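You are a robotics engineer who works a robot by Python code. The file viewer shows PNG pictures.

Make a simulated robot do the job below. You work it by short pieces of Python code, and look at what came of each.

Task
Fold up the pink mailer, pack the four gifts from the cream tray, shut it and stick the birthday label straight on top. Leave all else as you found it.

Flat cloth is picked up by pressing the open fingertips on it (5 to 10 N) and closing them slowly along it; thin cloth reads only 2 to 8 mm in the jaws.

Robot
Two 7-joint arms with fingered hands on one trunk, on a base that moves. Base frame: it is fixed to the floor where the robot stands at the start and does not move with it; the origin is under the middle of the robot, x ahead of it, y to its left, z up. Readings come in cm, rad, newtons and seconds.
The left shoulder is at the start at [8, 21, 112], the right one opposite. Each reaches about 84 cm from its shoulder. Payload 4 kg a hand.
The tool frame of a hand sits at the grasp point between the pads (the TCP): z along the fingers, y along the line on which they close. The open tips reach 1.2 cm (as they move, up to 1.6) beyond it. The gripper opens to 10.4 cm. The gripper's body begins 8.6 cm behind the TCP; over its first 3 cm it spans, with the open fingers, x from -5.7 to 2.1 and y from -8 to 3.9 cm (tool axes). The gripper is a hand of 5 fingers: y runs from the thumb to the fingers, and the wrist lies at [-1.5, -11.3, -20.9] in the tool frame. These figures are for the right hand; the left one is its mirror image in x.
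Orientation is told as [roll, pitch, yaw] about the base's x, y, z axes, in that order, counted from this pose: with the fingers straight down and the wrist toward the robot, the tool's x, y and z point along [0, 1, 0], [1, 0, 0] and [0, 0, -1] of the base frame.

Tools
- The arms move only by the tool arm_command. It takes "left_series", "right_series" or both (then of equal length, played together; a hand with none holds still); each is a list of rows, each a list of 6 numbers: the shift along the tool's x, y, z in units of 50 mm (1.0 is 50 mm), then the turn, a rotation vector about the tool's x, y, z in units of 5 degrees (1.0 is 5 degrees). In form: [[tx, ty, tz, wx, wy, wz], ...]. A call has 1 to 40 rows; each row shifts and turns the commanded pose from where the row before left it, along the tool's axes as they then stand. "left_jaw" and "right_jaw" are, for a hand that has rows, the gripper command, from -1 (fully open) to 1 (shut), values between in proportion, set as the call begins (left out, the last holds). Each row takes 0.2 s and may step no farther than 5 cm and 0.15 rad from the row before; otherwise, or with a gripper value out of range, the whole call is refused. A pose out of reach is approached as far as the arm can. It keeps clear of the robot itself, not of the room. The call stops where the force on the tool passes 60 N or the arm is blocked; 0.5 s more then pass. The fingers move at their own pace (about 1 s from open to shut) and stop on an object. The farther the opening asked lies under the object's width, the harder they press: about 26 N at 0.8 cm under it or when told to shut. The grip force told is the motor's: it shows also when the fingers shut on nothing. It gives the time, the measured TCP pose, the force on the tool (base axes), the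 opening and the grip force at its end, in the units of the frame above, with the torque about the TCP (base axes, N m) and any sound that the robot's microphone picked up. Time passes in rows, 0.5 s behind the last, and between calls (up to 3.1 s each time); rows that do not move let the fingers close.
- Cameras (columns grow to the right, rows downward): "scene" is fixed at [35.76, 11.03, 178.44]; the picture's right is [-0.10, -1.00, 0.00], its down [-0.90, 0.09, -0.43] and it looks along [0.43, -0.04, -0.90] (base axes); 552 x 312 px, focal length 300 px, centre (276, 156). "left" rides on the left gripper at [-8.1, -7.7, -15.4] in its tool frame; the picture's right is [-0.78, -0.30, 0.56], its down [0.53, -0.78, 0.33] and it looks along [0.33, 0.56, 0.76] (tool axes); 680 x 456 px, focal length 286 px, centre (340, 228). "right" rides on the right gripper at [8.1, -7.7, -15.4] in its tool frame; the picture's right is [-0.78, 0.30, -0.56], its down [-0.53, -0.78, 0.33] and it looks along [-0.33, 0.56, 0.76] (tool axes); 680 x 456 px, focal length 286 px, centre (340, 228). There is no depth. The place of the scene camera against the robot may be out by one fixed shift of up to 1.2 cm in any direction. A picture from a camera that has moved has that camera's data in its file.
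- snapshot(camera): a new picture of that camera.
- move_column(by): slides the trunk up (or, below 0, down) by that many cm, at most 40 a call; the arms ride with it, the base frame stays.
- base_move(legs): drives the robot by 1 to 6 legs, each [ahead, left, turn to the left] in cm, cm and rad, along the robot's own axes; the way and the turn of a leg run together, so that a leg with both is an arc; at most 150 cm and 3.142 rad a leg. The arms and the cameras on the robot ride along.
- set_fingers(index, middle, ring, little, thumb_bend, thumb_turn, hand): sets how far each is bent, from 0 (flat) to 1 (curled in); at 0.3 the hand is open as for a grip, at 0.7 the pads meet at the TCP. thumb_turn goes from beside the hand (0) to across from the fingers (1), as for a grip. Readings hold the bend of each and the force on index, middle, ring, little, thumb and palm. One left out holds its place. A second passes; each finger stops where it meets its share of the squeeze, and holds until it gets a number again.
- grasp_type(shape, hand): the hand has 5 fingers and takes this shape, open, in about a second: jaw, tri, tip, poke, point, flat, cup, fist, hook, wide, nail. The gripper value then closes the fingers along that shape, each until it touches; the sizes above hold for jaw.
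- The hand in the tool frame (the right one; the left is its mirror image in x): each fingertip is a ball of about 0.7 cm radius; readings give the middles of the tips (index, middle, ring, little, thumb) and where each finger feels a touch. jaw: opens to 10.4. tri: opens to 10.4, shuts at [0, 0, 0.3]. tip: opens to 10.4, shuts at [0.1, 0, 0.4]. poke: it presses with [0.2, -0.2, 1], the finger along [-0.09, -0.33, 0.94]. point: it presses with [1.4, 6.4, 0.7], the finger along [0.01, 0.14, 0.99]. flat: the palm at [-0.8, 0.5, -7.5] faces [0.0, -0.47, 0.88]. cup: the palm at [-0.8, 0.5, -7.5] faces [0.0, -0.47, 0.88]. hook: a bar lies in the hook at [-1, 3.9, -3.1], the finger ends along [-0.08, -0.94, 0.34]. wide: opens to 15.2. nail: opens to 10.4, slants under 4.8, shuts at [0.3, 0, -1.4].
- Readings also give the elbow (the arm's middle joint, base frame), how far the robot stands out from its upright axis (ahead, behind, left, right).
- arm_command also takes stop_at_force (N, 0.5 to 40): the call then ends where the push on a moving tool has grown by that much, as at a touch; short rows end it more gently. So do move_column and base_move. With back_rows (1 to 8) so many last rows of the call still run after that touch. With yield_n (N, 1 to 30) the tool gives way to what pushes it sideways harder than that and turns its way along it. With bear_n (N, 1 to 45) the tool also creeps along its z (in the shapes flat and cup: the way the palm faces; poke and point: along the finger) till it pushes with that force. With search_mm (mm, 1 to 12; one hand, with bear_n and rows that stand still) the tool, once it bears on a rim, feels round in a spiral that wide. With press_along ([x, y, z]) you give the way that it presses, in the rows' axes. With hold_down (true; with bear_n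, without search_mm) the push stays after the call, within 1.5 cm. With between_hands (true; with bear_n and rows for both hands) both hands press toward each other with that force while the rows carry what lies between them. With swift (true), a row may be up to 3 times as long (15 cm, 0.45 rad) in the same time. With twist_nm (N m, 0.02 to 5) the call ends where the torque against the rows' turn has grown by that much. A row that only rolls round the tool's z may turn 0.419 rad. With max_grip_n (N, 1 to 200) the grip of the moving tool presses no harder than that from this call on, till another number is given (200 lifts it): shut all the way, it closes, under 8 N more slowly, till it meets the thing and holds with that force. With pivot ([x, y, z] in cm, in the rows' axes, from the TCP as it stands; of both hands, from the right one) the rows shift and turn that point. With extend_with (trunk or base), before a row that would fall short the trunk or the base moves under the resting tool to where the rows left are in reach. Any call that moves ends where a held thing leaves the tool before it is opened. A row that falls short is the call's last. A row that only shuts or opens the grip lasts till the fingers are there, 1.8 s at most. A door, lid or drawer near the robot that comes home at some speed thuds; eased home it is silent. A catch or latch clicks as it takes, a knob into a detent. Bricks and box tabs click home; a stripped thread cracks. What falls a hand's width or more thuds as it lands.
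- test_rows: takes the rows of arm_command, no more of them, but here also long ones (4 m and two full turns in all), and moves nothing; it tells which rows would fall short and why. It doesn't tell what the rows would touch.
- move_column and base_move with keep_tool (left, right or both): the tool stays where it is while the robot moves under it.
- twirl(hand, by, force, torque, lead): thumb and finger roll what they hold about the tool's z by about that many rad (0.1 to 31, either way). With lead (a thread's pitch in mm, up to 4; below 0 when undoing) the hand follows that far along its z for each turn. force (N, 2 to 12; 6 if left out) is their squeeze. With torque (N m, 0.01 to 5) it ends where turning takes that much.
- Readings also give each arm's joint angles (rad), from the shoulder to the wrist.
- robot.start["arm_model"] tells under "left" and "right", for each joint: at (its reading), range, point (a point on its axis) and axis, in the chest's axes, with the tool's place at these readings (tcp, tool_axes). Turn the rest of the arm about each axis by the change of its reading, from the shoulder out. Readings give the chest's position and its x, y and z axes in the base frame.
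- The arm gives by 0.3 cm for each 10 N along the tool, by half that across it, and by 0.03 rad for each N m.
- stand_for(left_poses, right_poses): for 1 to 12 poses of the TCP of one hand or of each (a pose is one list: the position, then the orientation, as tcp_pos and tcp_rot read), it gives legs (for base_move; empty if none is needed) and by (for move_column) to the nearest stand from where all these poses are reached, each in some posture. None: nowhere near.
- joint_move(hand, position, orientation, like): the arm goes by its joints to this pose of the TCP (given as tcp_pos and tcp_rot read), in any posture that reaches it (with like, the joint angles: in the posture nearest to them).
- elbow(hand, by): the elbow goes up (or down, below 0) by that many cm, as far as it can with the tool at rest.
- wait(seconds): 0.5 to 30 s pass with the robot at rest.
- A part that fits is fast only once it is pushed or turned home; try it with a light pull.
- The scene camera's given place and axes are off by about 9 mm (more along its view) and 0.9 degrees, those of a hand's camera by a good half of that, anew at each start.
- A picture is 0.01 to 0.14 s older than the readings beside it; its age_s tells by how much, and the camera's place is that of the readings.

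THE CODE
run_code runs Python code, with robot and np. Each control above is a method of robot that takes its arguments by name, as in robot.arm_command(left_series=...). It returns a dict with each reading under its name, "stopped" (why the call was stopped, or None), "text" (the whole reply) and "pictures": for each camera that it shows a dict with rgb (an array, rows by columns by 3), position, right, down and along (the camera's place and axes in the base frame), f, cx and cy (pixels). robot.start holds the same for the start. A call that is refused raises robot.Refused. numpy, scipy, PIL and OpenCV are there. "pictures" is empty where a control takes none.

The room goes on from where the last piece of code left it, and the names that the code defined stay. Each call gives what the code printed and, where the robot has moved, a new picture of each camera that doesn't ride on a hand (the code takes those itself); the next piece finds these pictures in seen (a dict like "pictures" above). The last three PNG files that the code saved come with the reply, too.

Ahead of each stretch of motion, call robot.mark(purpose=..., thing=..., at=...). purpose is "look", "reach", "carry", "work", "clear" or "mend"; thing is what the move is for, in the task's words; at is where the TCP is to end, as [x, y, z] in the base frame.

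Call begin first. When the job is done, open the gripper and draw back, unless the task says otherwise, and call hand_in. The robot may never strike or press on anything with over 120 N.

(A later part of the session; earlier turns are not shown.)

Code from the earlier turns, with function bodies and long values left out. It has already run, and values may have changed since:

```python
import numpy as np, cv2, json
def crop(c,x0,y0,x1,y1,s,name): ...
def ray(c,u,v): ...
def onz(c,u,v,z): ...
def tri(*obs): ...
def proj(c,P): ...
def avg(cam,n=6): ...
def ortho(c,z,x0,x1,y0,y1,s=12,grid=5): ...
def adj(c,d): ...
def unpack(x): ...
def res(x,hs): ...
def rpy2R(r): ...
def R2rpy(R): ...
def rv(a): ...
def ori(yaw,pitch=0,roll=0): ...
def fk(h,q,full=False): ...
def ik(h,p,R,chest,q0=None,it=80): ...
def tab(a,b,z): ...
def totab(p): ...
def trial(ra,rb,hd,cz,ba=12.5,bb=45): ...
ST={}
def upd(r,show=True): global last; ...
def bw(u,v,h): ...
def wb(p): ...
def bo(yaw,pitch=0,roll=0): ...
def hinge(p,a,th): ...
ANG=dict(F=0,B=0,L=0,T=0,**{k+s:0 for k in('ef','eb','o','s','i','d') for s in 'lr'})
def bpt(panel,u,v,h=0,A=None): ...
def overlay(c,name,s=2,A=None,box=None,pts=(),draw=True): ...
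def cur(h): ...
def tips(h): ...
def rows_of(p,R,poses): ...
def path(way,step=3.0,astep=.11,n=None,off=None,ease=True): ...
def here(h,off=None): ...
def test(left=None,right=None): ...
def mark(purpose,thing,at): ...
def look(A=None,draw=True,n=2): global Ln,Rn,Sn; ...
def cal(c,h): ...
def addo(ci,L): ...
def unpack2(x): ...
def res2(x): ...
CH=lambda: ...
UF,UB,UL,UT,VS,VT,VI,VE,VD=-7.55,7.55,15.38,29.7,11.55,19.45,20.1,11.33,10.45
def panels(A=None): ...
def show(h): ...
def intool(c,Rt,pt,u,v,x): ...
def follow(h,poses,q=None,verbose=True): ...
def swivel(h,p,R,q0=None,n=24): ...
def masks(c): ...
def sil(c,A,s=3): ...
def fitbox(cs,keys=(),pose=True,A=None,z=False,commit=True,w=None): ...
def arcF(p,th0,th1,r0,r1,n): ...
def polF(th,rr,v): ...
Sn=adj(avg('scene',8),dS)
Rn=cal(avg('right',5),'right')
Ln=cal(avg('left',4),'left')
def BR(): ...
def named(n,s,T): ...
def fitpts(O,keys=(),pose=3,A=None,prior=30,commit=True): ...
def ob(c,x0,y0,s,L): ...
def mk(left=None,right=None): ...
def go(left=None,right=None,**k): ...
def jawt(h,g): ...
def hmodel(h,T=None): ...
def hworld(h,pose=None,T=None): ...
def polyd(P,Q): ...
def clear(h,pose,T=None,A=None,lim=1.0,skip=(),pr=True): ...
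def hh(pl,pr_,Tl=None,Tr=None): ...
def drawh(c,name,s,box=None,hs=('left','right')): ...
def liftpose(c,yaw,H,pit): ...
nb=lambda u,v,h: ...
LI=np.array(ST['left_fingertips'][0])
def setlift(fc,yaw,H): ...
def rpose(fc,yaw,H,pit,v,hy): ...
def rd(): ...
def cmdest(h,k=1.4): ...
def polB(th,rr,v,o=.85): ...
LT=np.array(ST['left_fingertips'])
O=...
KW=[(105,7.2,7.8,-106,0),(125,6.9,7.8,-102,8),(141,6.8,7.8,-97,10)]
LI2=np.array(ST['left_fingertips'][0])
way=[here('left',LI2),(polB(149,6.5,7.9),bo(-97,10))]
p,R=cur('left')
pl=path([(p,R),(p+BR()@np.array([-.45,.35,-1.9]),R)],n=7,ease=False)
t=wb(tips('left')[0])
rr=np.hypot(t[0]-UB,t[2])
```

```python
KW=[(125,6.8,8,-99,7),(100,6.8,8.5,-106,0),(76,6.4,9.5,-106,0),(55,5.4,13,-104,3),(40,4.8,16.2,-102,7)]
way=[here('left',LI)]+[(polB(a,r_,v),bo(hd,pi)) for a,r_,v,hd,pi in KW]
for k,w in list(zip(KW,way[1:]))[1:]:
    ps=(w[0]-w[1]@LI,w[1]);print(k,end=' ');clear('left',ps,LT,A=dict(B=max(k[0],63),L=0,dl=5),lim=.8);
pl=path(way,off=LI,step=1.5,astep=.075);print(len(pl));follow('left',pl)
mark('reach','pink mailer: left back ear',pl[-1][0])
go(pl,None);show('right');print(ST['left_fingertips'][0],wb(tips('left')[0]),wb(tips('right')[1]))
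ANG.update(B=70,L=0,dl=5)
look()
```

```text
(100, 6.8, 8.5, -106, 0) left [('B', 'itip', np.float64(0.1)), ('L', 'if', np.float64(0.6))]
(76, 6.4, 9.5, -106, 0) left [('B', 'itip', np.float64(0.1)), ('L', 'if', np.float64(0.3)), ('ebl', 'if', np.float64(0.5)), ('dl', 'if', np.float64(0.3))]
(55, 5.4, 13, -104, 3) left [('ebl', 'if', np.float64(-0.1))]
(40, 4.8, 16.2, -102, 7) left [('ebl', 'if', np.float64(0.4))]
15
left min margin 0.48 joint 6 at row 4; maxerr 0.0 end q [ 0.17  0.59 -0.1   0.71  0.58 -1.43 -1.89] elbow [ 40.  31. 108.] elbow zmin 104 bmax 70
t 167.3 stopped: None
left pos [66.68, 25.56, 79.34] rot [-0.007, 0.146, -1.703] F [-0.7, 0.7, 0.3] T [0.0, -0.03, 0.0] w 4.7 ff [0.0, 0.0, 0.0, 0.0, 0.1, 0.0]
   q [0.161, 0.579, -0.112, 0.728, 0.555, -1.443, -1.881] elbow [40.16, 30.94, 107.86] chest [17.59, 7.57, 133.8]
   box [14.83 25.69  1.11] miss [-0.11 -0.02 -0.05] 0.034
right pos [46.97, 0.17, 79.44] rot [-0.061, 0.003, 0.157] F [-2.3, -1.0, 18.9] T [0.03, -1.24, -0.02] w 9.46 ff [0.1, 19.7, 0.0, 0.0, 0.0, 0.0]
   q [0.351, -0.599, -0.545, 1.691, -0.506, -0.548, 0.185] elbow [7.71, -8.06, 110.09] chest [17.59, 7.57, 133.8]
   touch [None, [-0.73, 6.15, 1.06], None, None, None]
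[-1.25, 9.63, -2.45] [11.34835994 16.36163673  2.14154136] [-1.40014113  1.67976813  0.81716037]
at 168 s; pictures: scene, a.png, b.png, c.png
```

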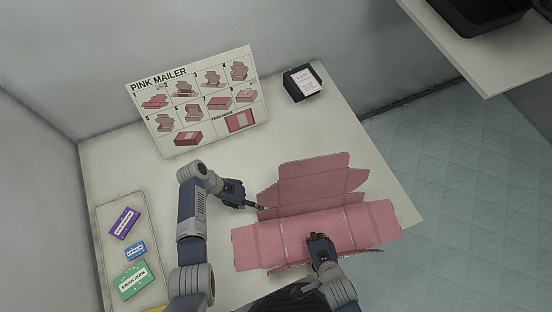

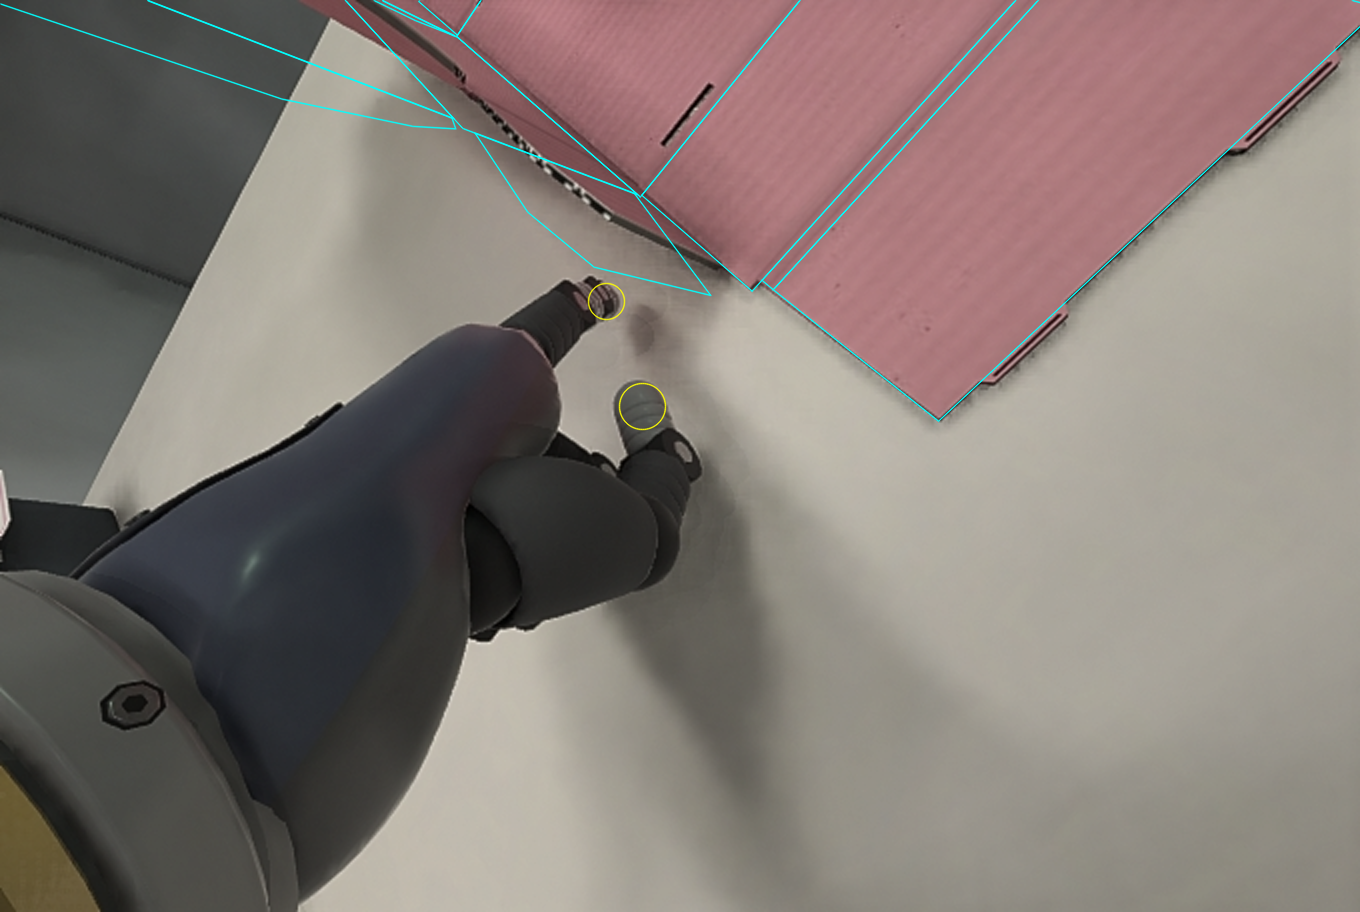

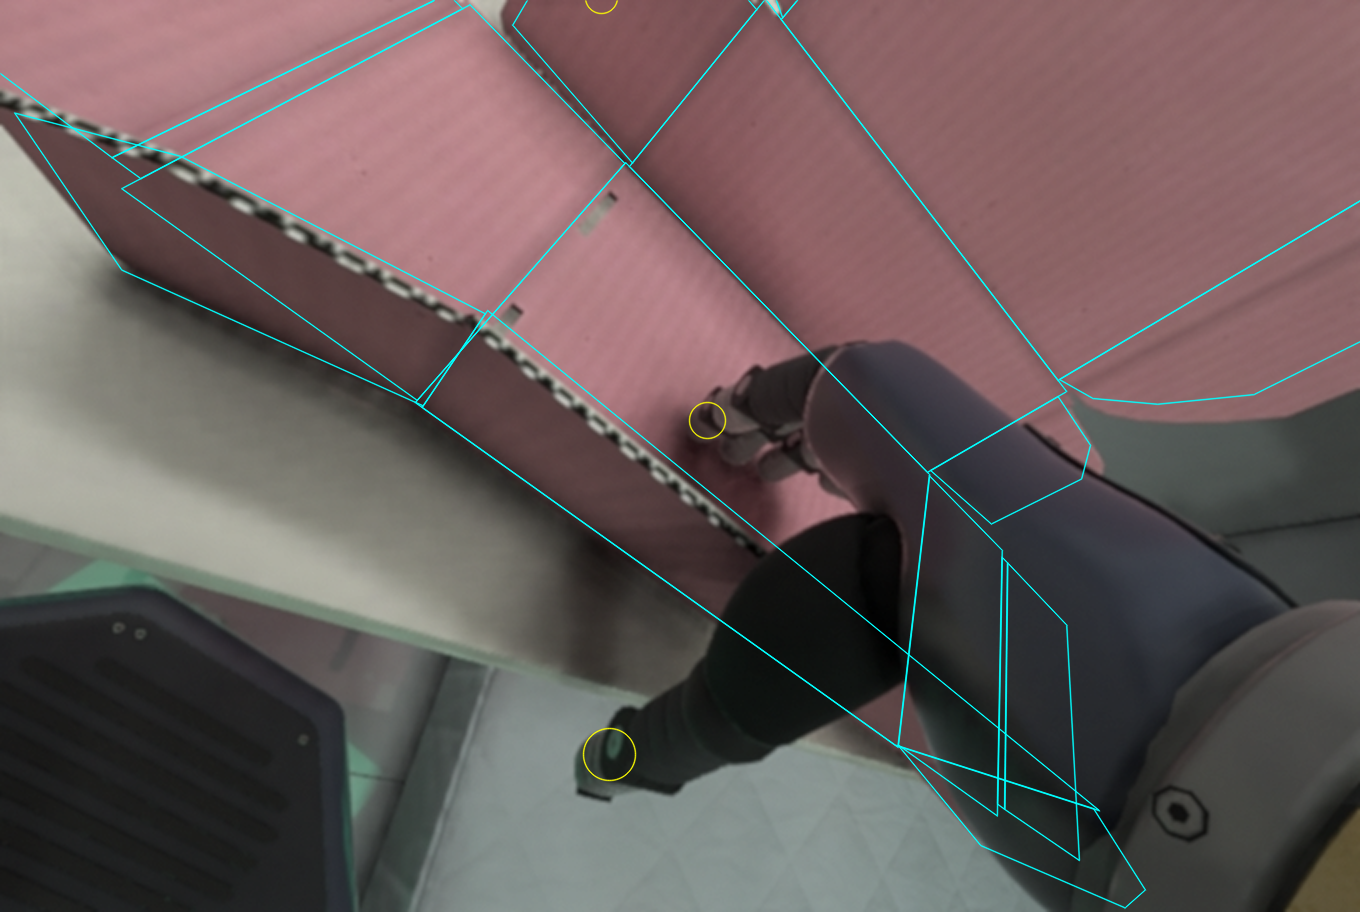

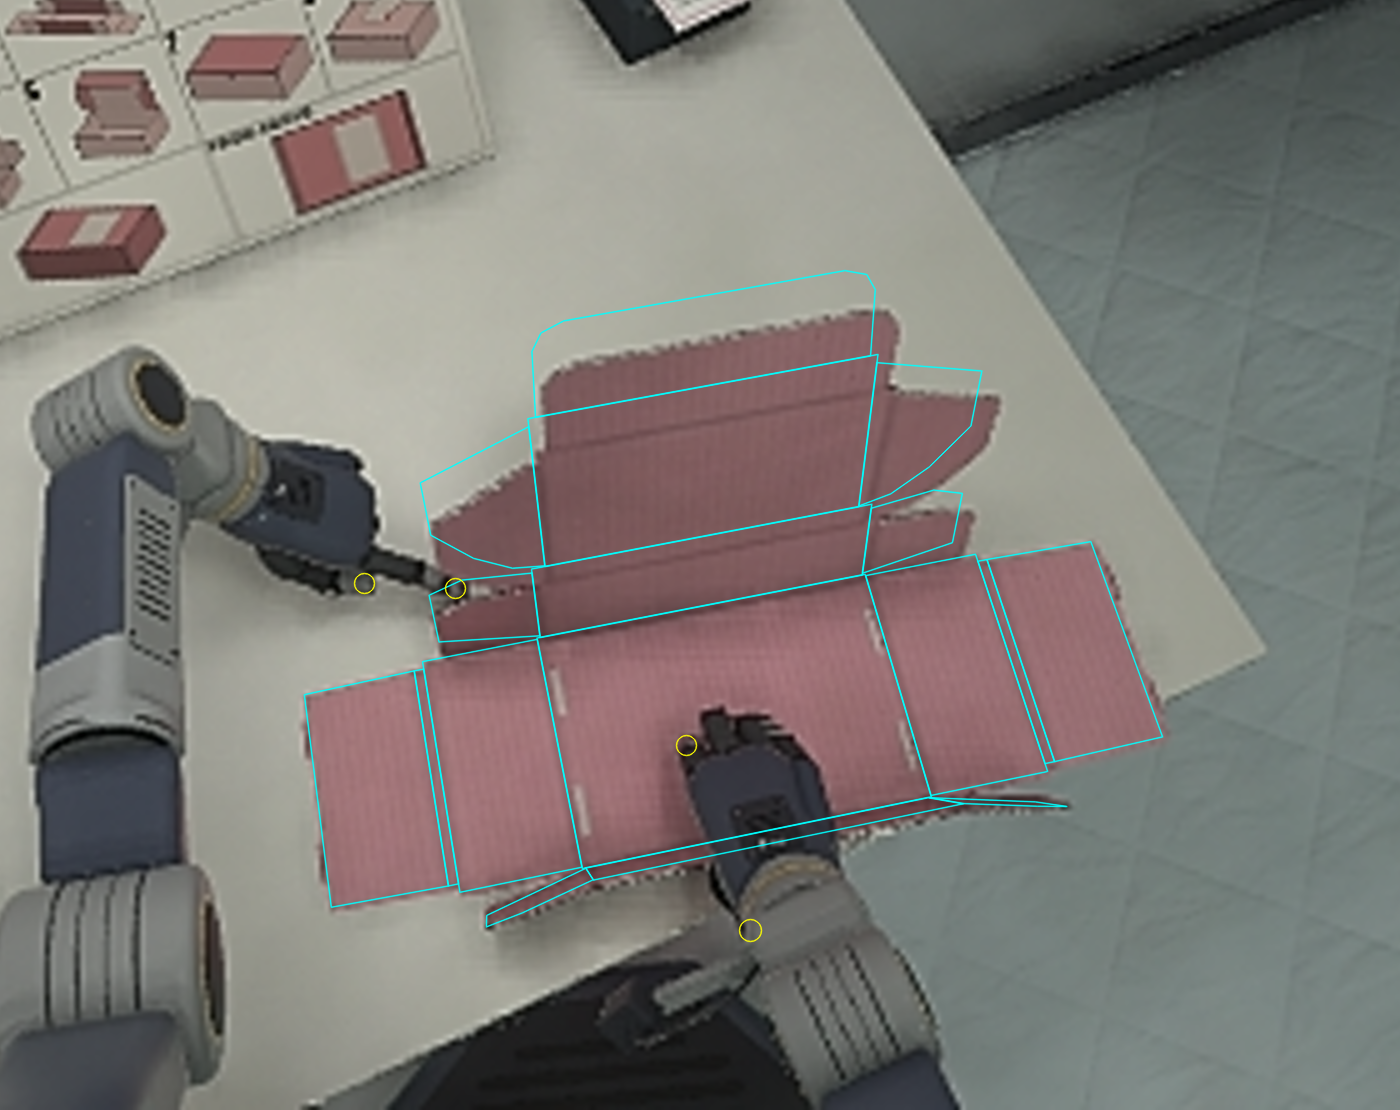

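```python
O=ob(Sn,170,90,5,[('if',1,329,910),('ib',1,303,696),('ib',-1,1092,540),('if',-1,1167,737),('slb',1,559,692),('slf',1,582,810),('slf',-1,908,746),('slb',-1,875,629),('dA',-1,1001,397),('dA',1,432,523),('tuck',-1,893,388),('tuck',1,545,452),('be',-1,975,512),('be',1,436,603)])+ob(Ln,0,0,2,[('slb',1,688,114),('ib',1,938,420),('tb',1,753,290),('be',1,610,217),('be0',1,718,267),('notch',1,462,80)])+ob(Rn,0,0,2,[('slb',1,599,213),('notch',1,778,12),('fw',1,471,318),('notch',-1,1070,396),('be1',-1,1104,465)])
fitpts(O,('F','B','L','dl','dr','ebl','ebr'),pose=3)
def earpt(name,e,W,r_=2.7,d=5.2,o=.85):
    A={name:e,('B' if name[1]=='b' else 'F'):W};g=1 if name[2]=='l' else -1;s=1 if name[1]=='b' else -1
    return bpt(name,s*(7.55+r_),g*(VE+d),-o,A),A
KE=[(0,78,-98,8),(25,88,-95,8),(55,85,-90,6),(90,76,-82,5),(120,68,-74,5),(145,58,-68,5)]
way=[here('left',LI)]
for e,W,hd,pi in KE:
    P,A=earpt('ebl',e,W);way.append((P,bo(hd,pi)));ps=(P-way[-1][1]@LI,way[-1][1]);print(e,wb(P).round(1),hh(ps,cur('right'),LT),end=' ');clear('left',ps,LT,A=A,lim=1.2)
pl=path(way,off=LI,step=1.5,astep=.07);print(len(pl));f=follow('left',pl)
```

```text
rms cm 0.19 c [54.41 -1.61 78.23] yaw 0.100 tilt deg [0. 0.] {'F': '77+-2', 'B': '78+-1', 'L': '-2+-2', 'dl': '11+-2', 'dr': '-0+-3', 'ebl': '-2+-2', 'ebr': '-2+-2'}
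  worst [('be', 1, np.float64(0.84)), ('notch', 1, np.float64(0.47)), ('tuck', 1, np.float64(0.38)), ('slb', 1, np.float64(0.35))]
0 [ 8.9 16.5  2.5] (np.float64(15.2), 'itip', 'if') left [('ebl', 'if', np.float64(-0.1))]
25 [ 6.2 16.4  2.7] (np.float64(13.5), 'itip', 'if') left [('ebl', 'itip', np.float64(0.1))]
55 [ 4. 15.  3.] (np.float64(11.2), 'itip', 'if') left [('ebl', 'itip', np.float64(0.1))]
90 [ 3.2 12.2  3.9] (np.float64(8.3), 'itip', 'if') left [('ebl', 'itip', np.float64(0.1))]
120 [4.  9.5 4.3] (np.float64(6.6), 'itip', 'if') left [('ebl', 'itip', np.float64(0.1))]
145 [5.9 7.6 4.2] (np.float64(7.0), 'itip', 'if') left [('ebl', 'itip', np.float64(0.2))]
15
left min margin 0.51 joint 6 at row 4; maxerr 0.0 end q [ 0.06 -0.01 -0.19  1.48  0.49 -1.17 -1.08] elbow [ 23.  29. 104.] elbow zmin 104 bmax 72
at 168 s; pictures: none, as the robot has not moved
```

```python
mark('work','pink mailer: left back ear',pl[-1][0])
go(pl,None);show('right');print(ST['left_fingertips'][0],wb(tips('left')[0]))
ANG.update(B=62,ebl=143)
look()
```

```text
t 172.4 stopped: None
left pos [55.93, 15.91, 80.87] rot [0.003, 0.087, -1.085] F [-0.4, -0.9, 0.1] T [-0.01, 0.04, -0.05] w 4.9 ff [0.6, 0.0, 0.0, 0.0, 0.0, 0.0]
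   q [0.058, -0.017, -0.188, 1.48, 0.485, -1.162, -1.084] elbow [23.16, 28.95, 103.93] chest [17.37, 7.73, 133.82]
   touch [[-1.71, 10.69, -2.8], None, None, None, None]
   box [ 3.26 17.28  2.64] miss [0.05 0.13 0.02] 0.003
right pos [46.99, 0.16, 79.4] rot [-0.061, 0.001, 0.157] F [-1.0, -0.9, 20.6] T [0.06, -1.23, 0.02] w 9.45 ff [0.0, 20.4, 0.0, 0.1, 0.1, 0.0]
   q [0.351, -0.595, -0.545, 1.688, -0.504, -0.546, 0.185] elbow [8.12, -8.28, 109.83] chest [17.37, 7.73, 133.82]
   touch [None, [-0.73, 6.18, 1.09], None, None, None]
[-2.08, 9.84, -2.85] [5.11048451 7.18213885 4.61799135]
at 173 s; pictures: scene, a.png, b.png, c.png
```

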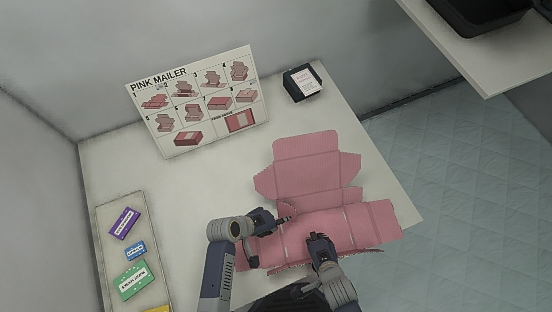

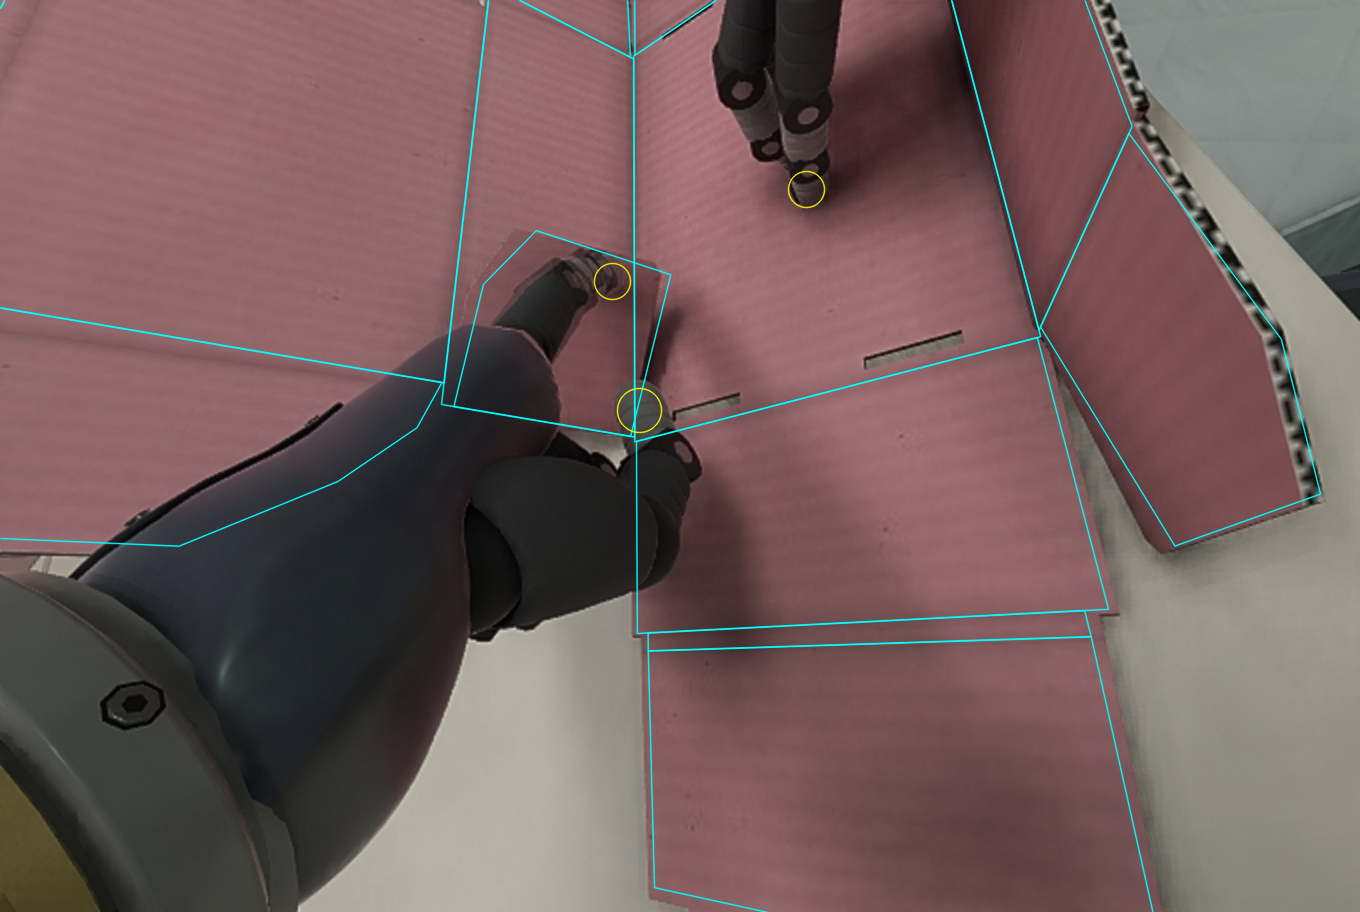

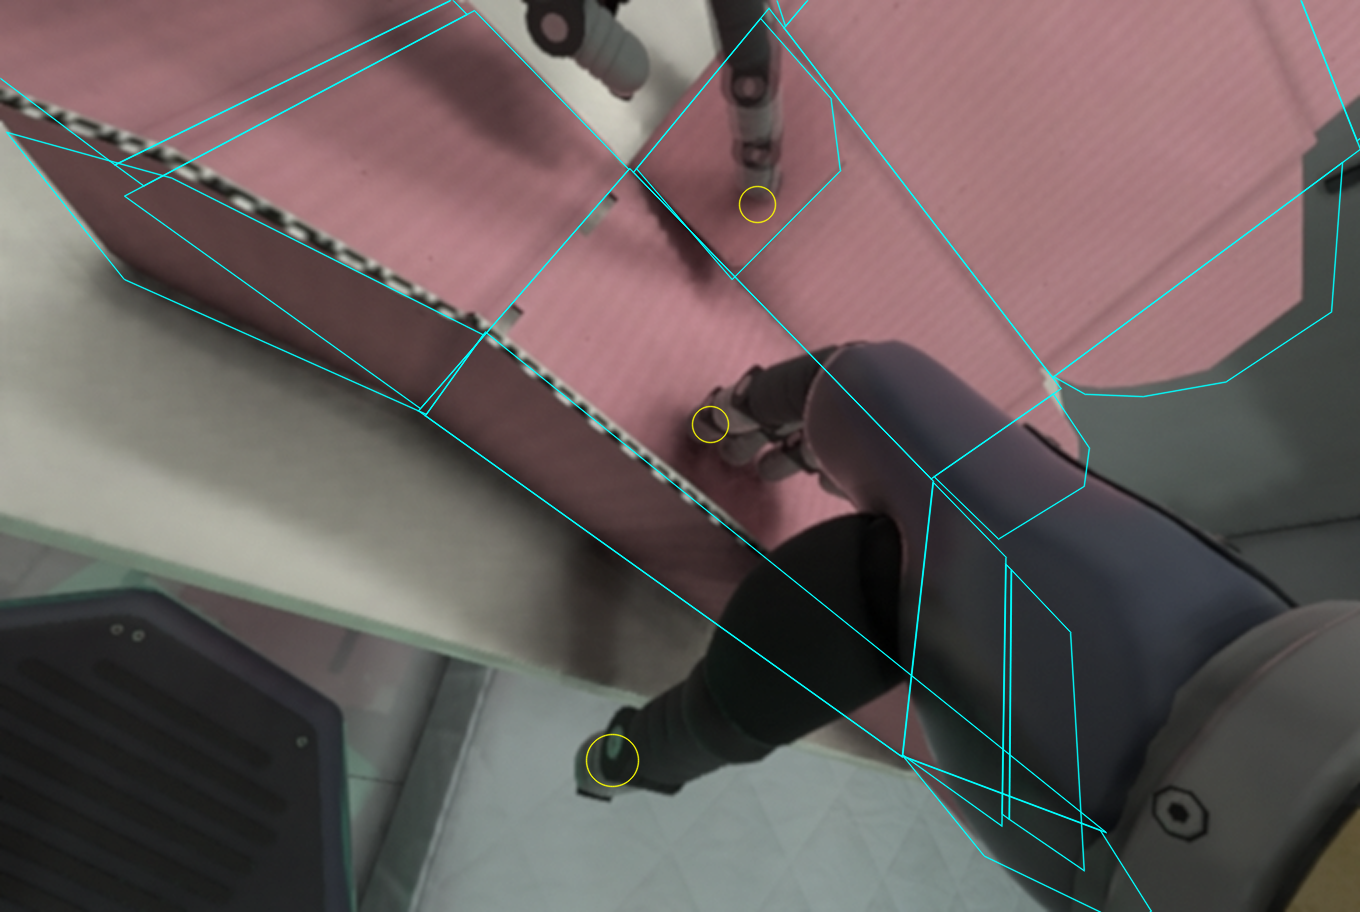

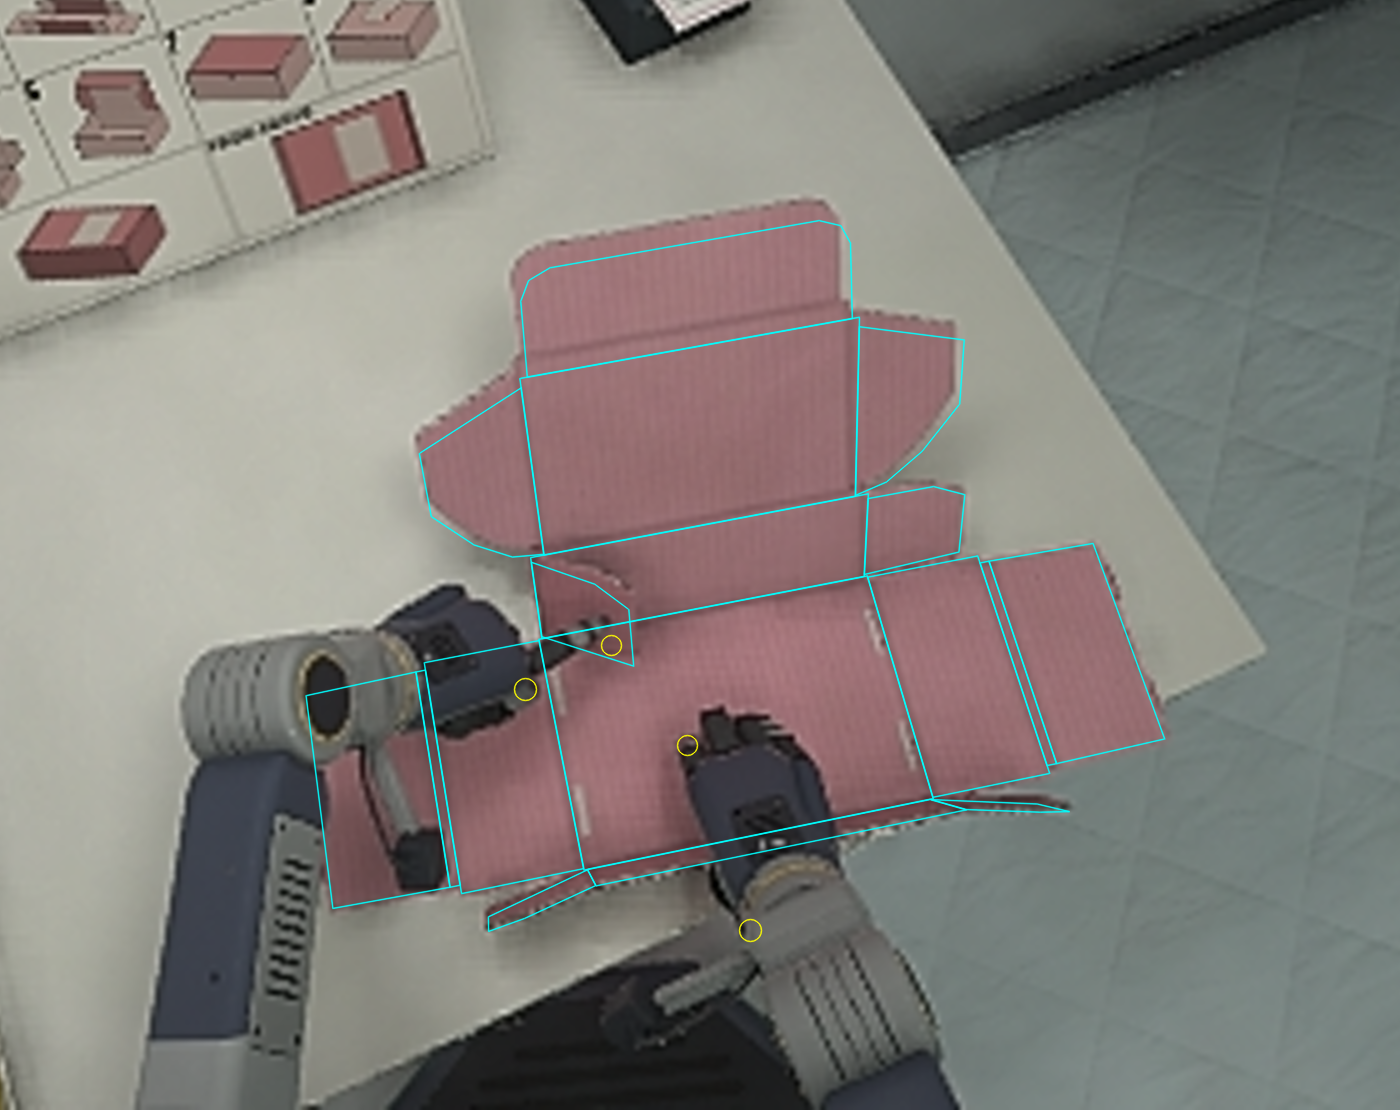

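```python
ANG.update(B=78,ebl=75)
w1=[here('left',LI),(bw(2.8,9.8,4.0),bo(-76,5)),(bw(1.0,14,3.6),bo(-82,5)),(bw(-3.5,20,3.2),bo(-84,6)),(bw(-9.5,20.8,2.6),bo(-84,7)),(bw(-11.8,18,2.3),bo(-82,8))]
KE=[(-13,78,-80,8),(20,87,-82,8),(55,85,-86,6),(90,77,-92,5),(120,71,-98,5),(146,65,-104,5)]
w2=[w1[-1]]
for e,W,hd,pi in KE:
    P,A=earpt('efl',e,W);w2.append((P,bo(hd,pi)));ps=(P-w2[-1][1]@LI,w2[-1][1]);print(e,wb(P).round(1),hh(ps,cur('right'),LT),end=' ');clear('left',ps,LT,A=A,lim=1.2)
clear('right',cur('right'),A=A,lim=1.5)
pa=path(w1,off=LI,step=2.6);pb=path(w2,off=LI,step=1.5,astep=.07)
for ps in pa[4:]: clear('left',ps,LT,lim=.8)
print(len(pa),len(pb));f=follow('left',pa+pb)
```

```text
-13 [-10.1  16.2   2.2] (np.float64(11.3), 'if', 'cam') left [('efl', 'if', np.float64(-0.5))]
20 [-6.7 16.5  2.7] (np.float64(12.1), 'itip', 'if') left [('efl', 'itip', np.float64(0.2))]
55 [-4. 15.  3.] (np.float64(10.0), 'itip', 'if') left [('efl', 'itip', np.float64(0.1))]
90 [-3.1 12.2  3.8] (np.float64(7.0), 'itip', 'if') left [('efl', 'itip', np.float64(0.1))]
120 [-3.8  9.5  4.2] (np.float64(4.5), 'itip', 'if') left [('efl', 'itip', np.float64(0.1))]
146 [-5.4  7.5  4. ] (np.float64(3.5), 'itip', 'if') left [('efl', 'itip', np.float64(0.1)), ('ebl', 'lf', np.float64(0.4))]
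right [('base', 'itip', np.float64(0.2)), ('F', 'thumb', np.float64(-0.3)), ('table', 'itip', np.float64(0.3))]
left []
left []
left []
left []
left []
left []
left []
left []
left []
13 15
left min margin 0.49 joint 6 at row 7; maxerr 0.0 end q [ 0.1   0.03 -0.27  1.43  0.57 -1.46 -1.61] elbow [ 24.  29. 104.] elbow zmin 104 bmax 72
at 173 s; pictures: none, as the robot has not moved
```

```python
mark('work','pink mailer: left front ear',pb[-1][0])
go(pa+pb,None);show('right');print(ST['left_fingertips'][0],wb(tips('left')[0]))
ANG.update(F=69,efl=143)
look()
```

```text
t 179.4 stopped: None
left pos [50.77, 14.62, 80.33] rot [0.0, 0.087, -1.712] F [0.7, 1.6, -0.1] T [0.02, 0.0, 0.08] w 4.34 ff [0.9, 0.0, 0.0, 0.0, 0.0, 0.0]
   q [0.061, 0.017, -0.23, 1.433, 0.567, -1.452, -1.611] elbow [24.1, 29.16, 103.83] chest [17.38, 7.71, 133.82]
   touch [[-1.65, 9.91, -1.81], None, None, None, None]
   box [-2.   16.51  2.1 ] miss [-0.04 -0.32 -0.25] 0.003
right pos [46.98, 0.17, 79.44] rot [-0.062, -0.002, 0.161] F [0.3, -0.2, 21.0] T [0.06, -1.28, -0.08] w 9.5 ff [0.0, 20.4, 0.0, 0.0, 0.5, 0.0]
   q [0.353, -0.599, -0.546, 1.688, -0.51, -0.543, 0.188] elbow [7.68, -8.0, 110.03] chest [17.38, 7.71, 133.82]
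   touch [None, [-0.75, 6.26, 1.07], None, None, [0.89, -2.78, -6.11]]
[-1.25, 9.22, -2.14] [-5.45154182  7.70936444  3.43077779]
at 180 s; pictures: scene, a.png, b.png, c.png
```

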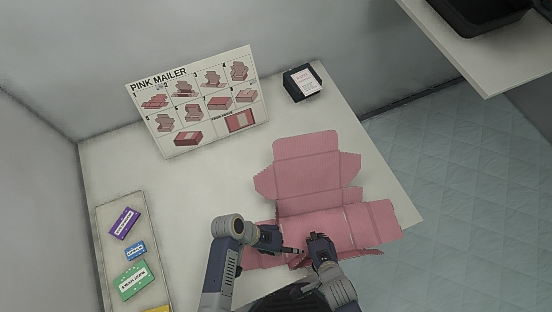

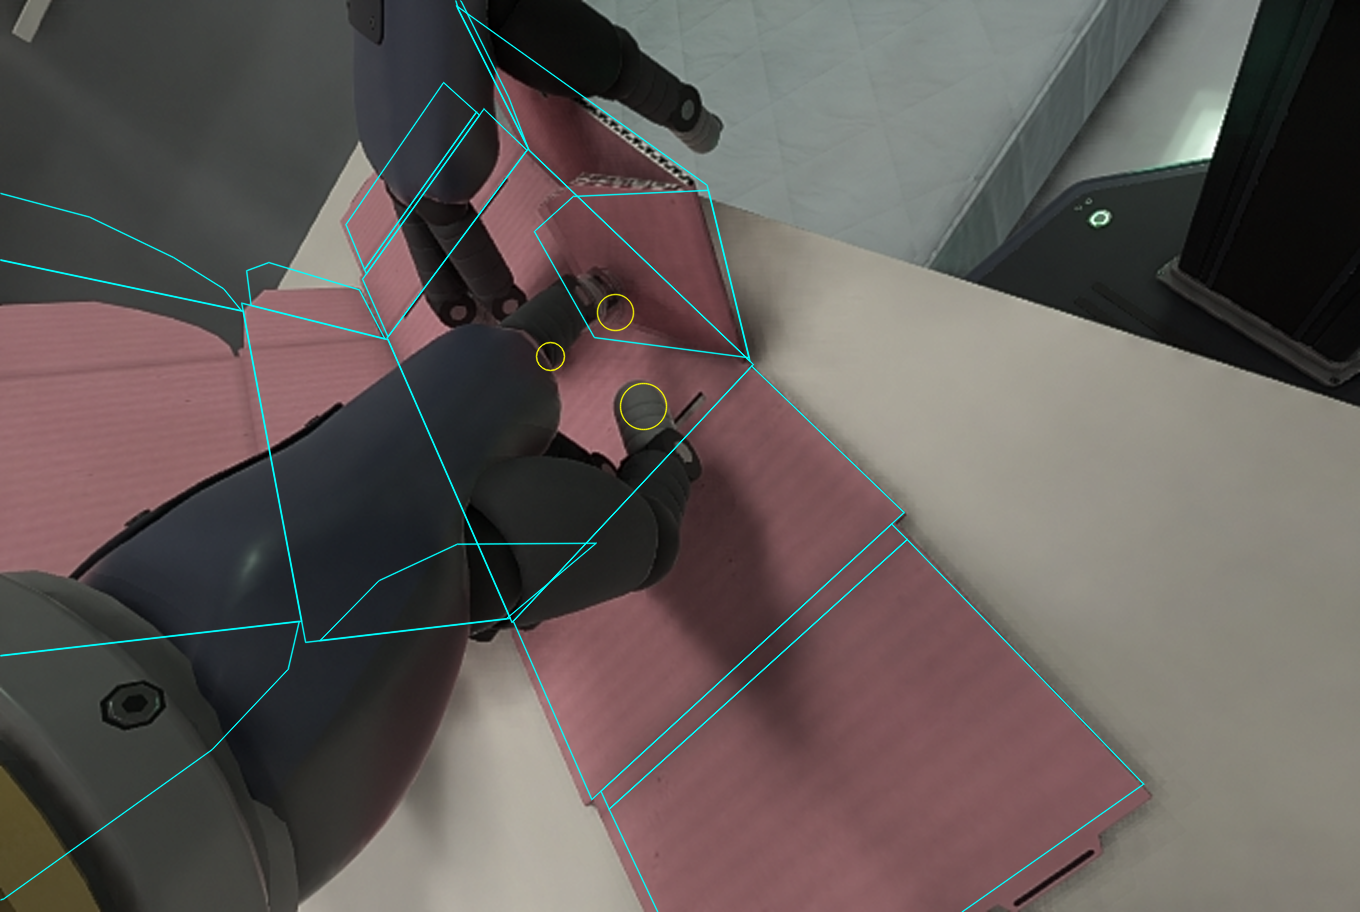

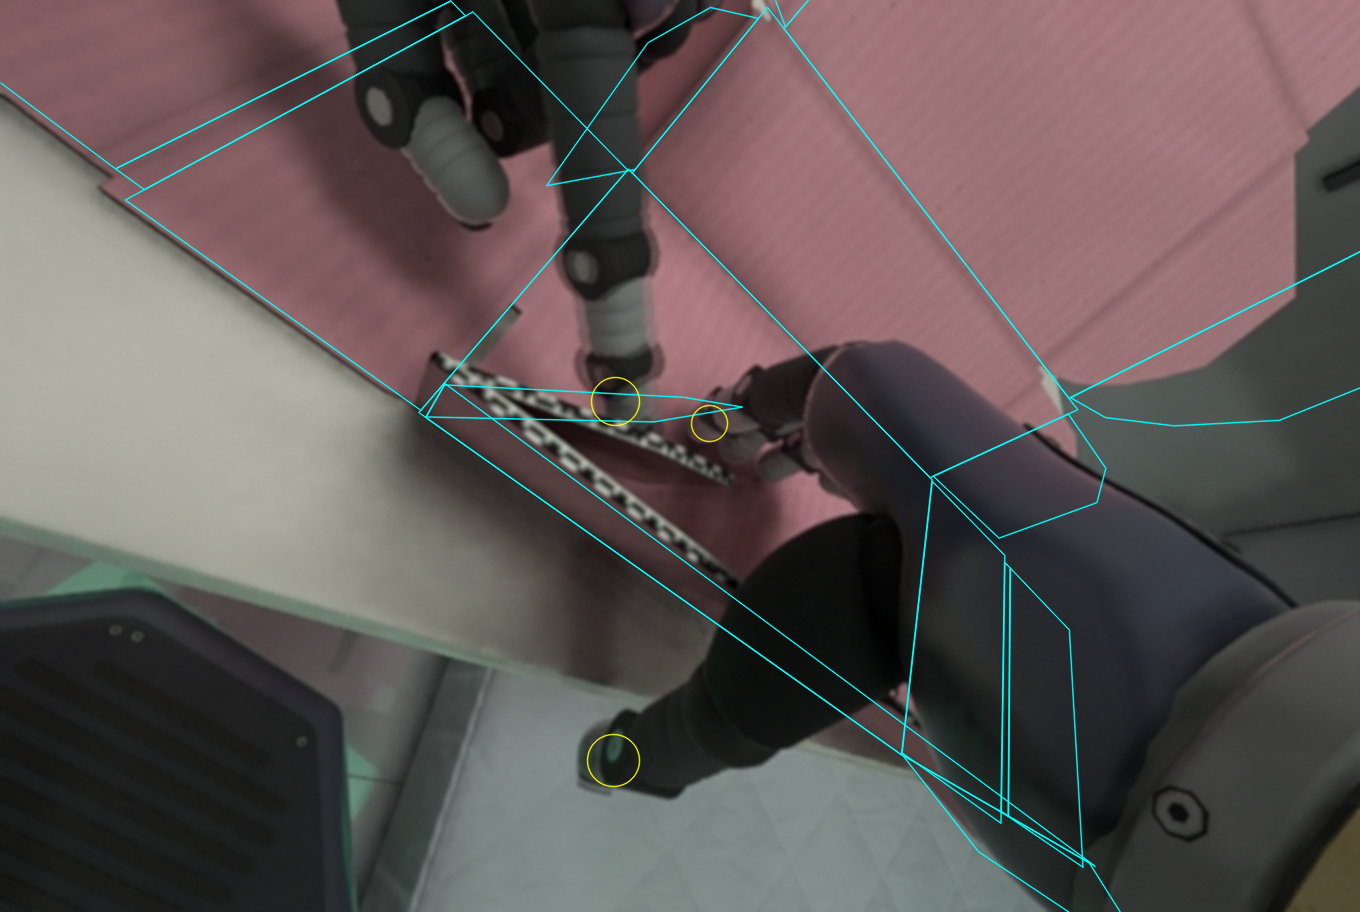

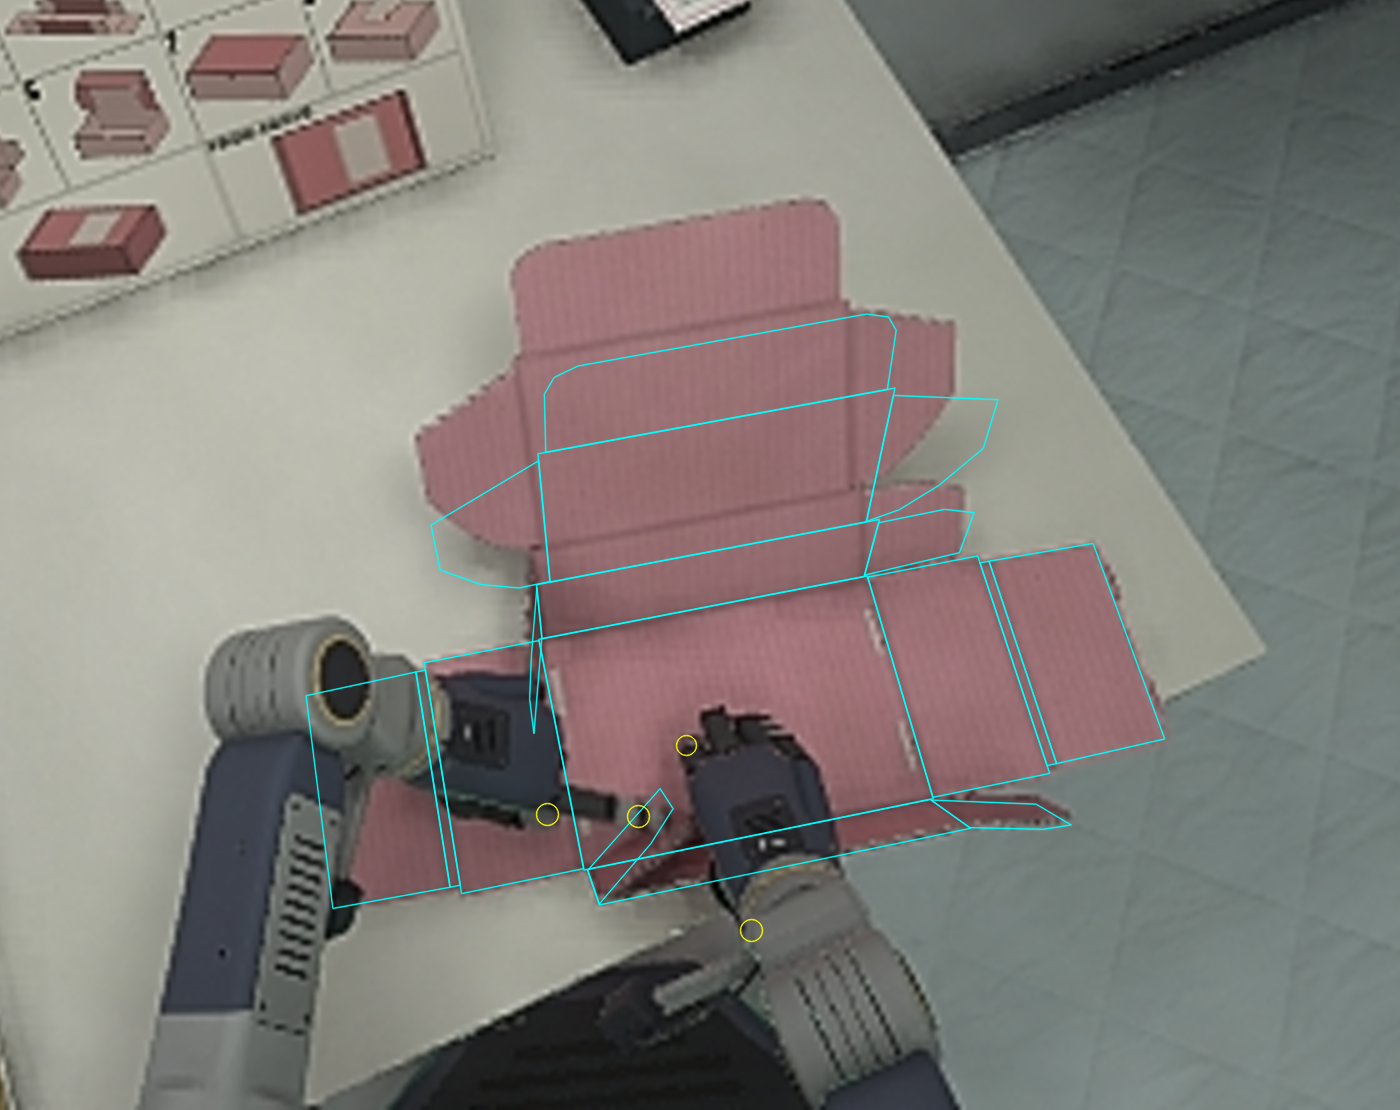

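```python
ANG.update(B=58,ebl=80,F=74,efl=85)
w1=[here('left',LI),(bw(-3.7,10.2,4.2),bo(-100,5)),(bw(-3.2,14,4.8),bo(-94,5)),(bw(-3.8,24,4.2),bo(-90,4)),(bw(-4.2,31,2.4),bo(-88,3))]
pl=path(w1,off=LI,step=2.6)
for ps in pl[2:]: clear('left',ps,LT,lim=.8)
follow('left',pl);print(totab(pl[-1][0]))
mark('reach','pink mailer: left side flap',pl[-1][0])
go(pl,None)
look()
```

```text
left [('efl', 'if', np.float64(-0.5))]
left [('efl', 'itip', np.float64(0.7))]
left []
left []
left []
left []
left []
left []
left []
left []
left []
left min margin 0.27 joint 6 at row 12; maxerr 0.0 end q [ 0.52  0.07  0.25  1.31  0.46 -1.74 -2.21] elbow [ 26.  28. 104.] elbow zmin 104 bmax 72
[15.58959871 73.97137104 78.66210425]
t 183.6 stopped: None
left pos [47.0, 39.04, 78.72] rot [0.004, 0.047, -1.44] F [0.3, 0.8, 0.0] T [0.01, 0.02, 0.02] w 4.7 ff [0.0, 0.1, 0.0, 0.0, 0.1, 0.0]
   q [0.52, 0.073, 0.271, 1.314, 0.452, -1.751, -2.227] elbow [25.96, 28.23, 103.73] chest [17.37, 7.76, 133.82]
   box [-3.31 41.18  0.49] miss [0.07 0.32 0.06] 0.008
at 184 s; pictures: scene, a.png, b.png, c.png
```

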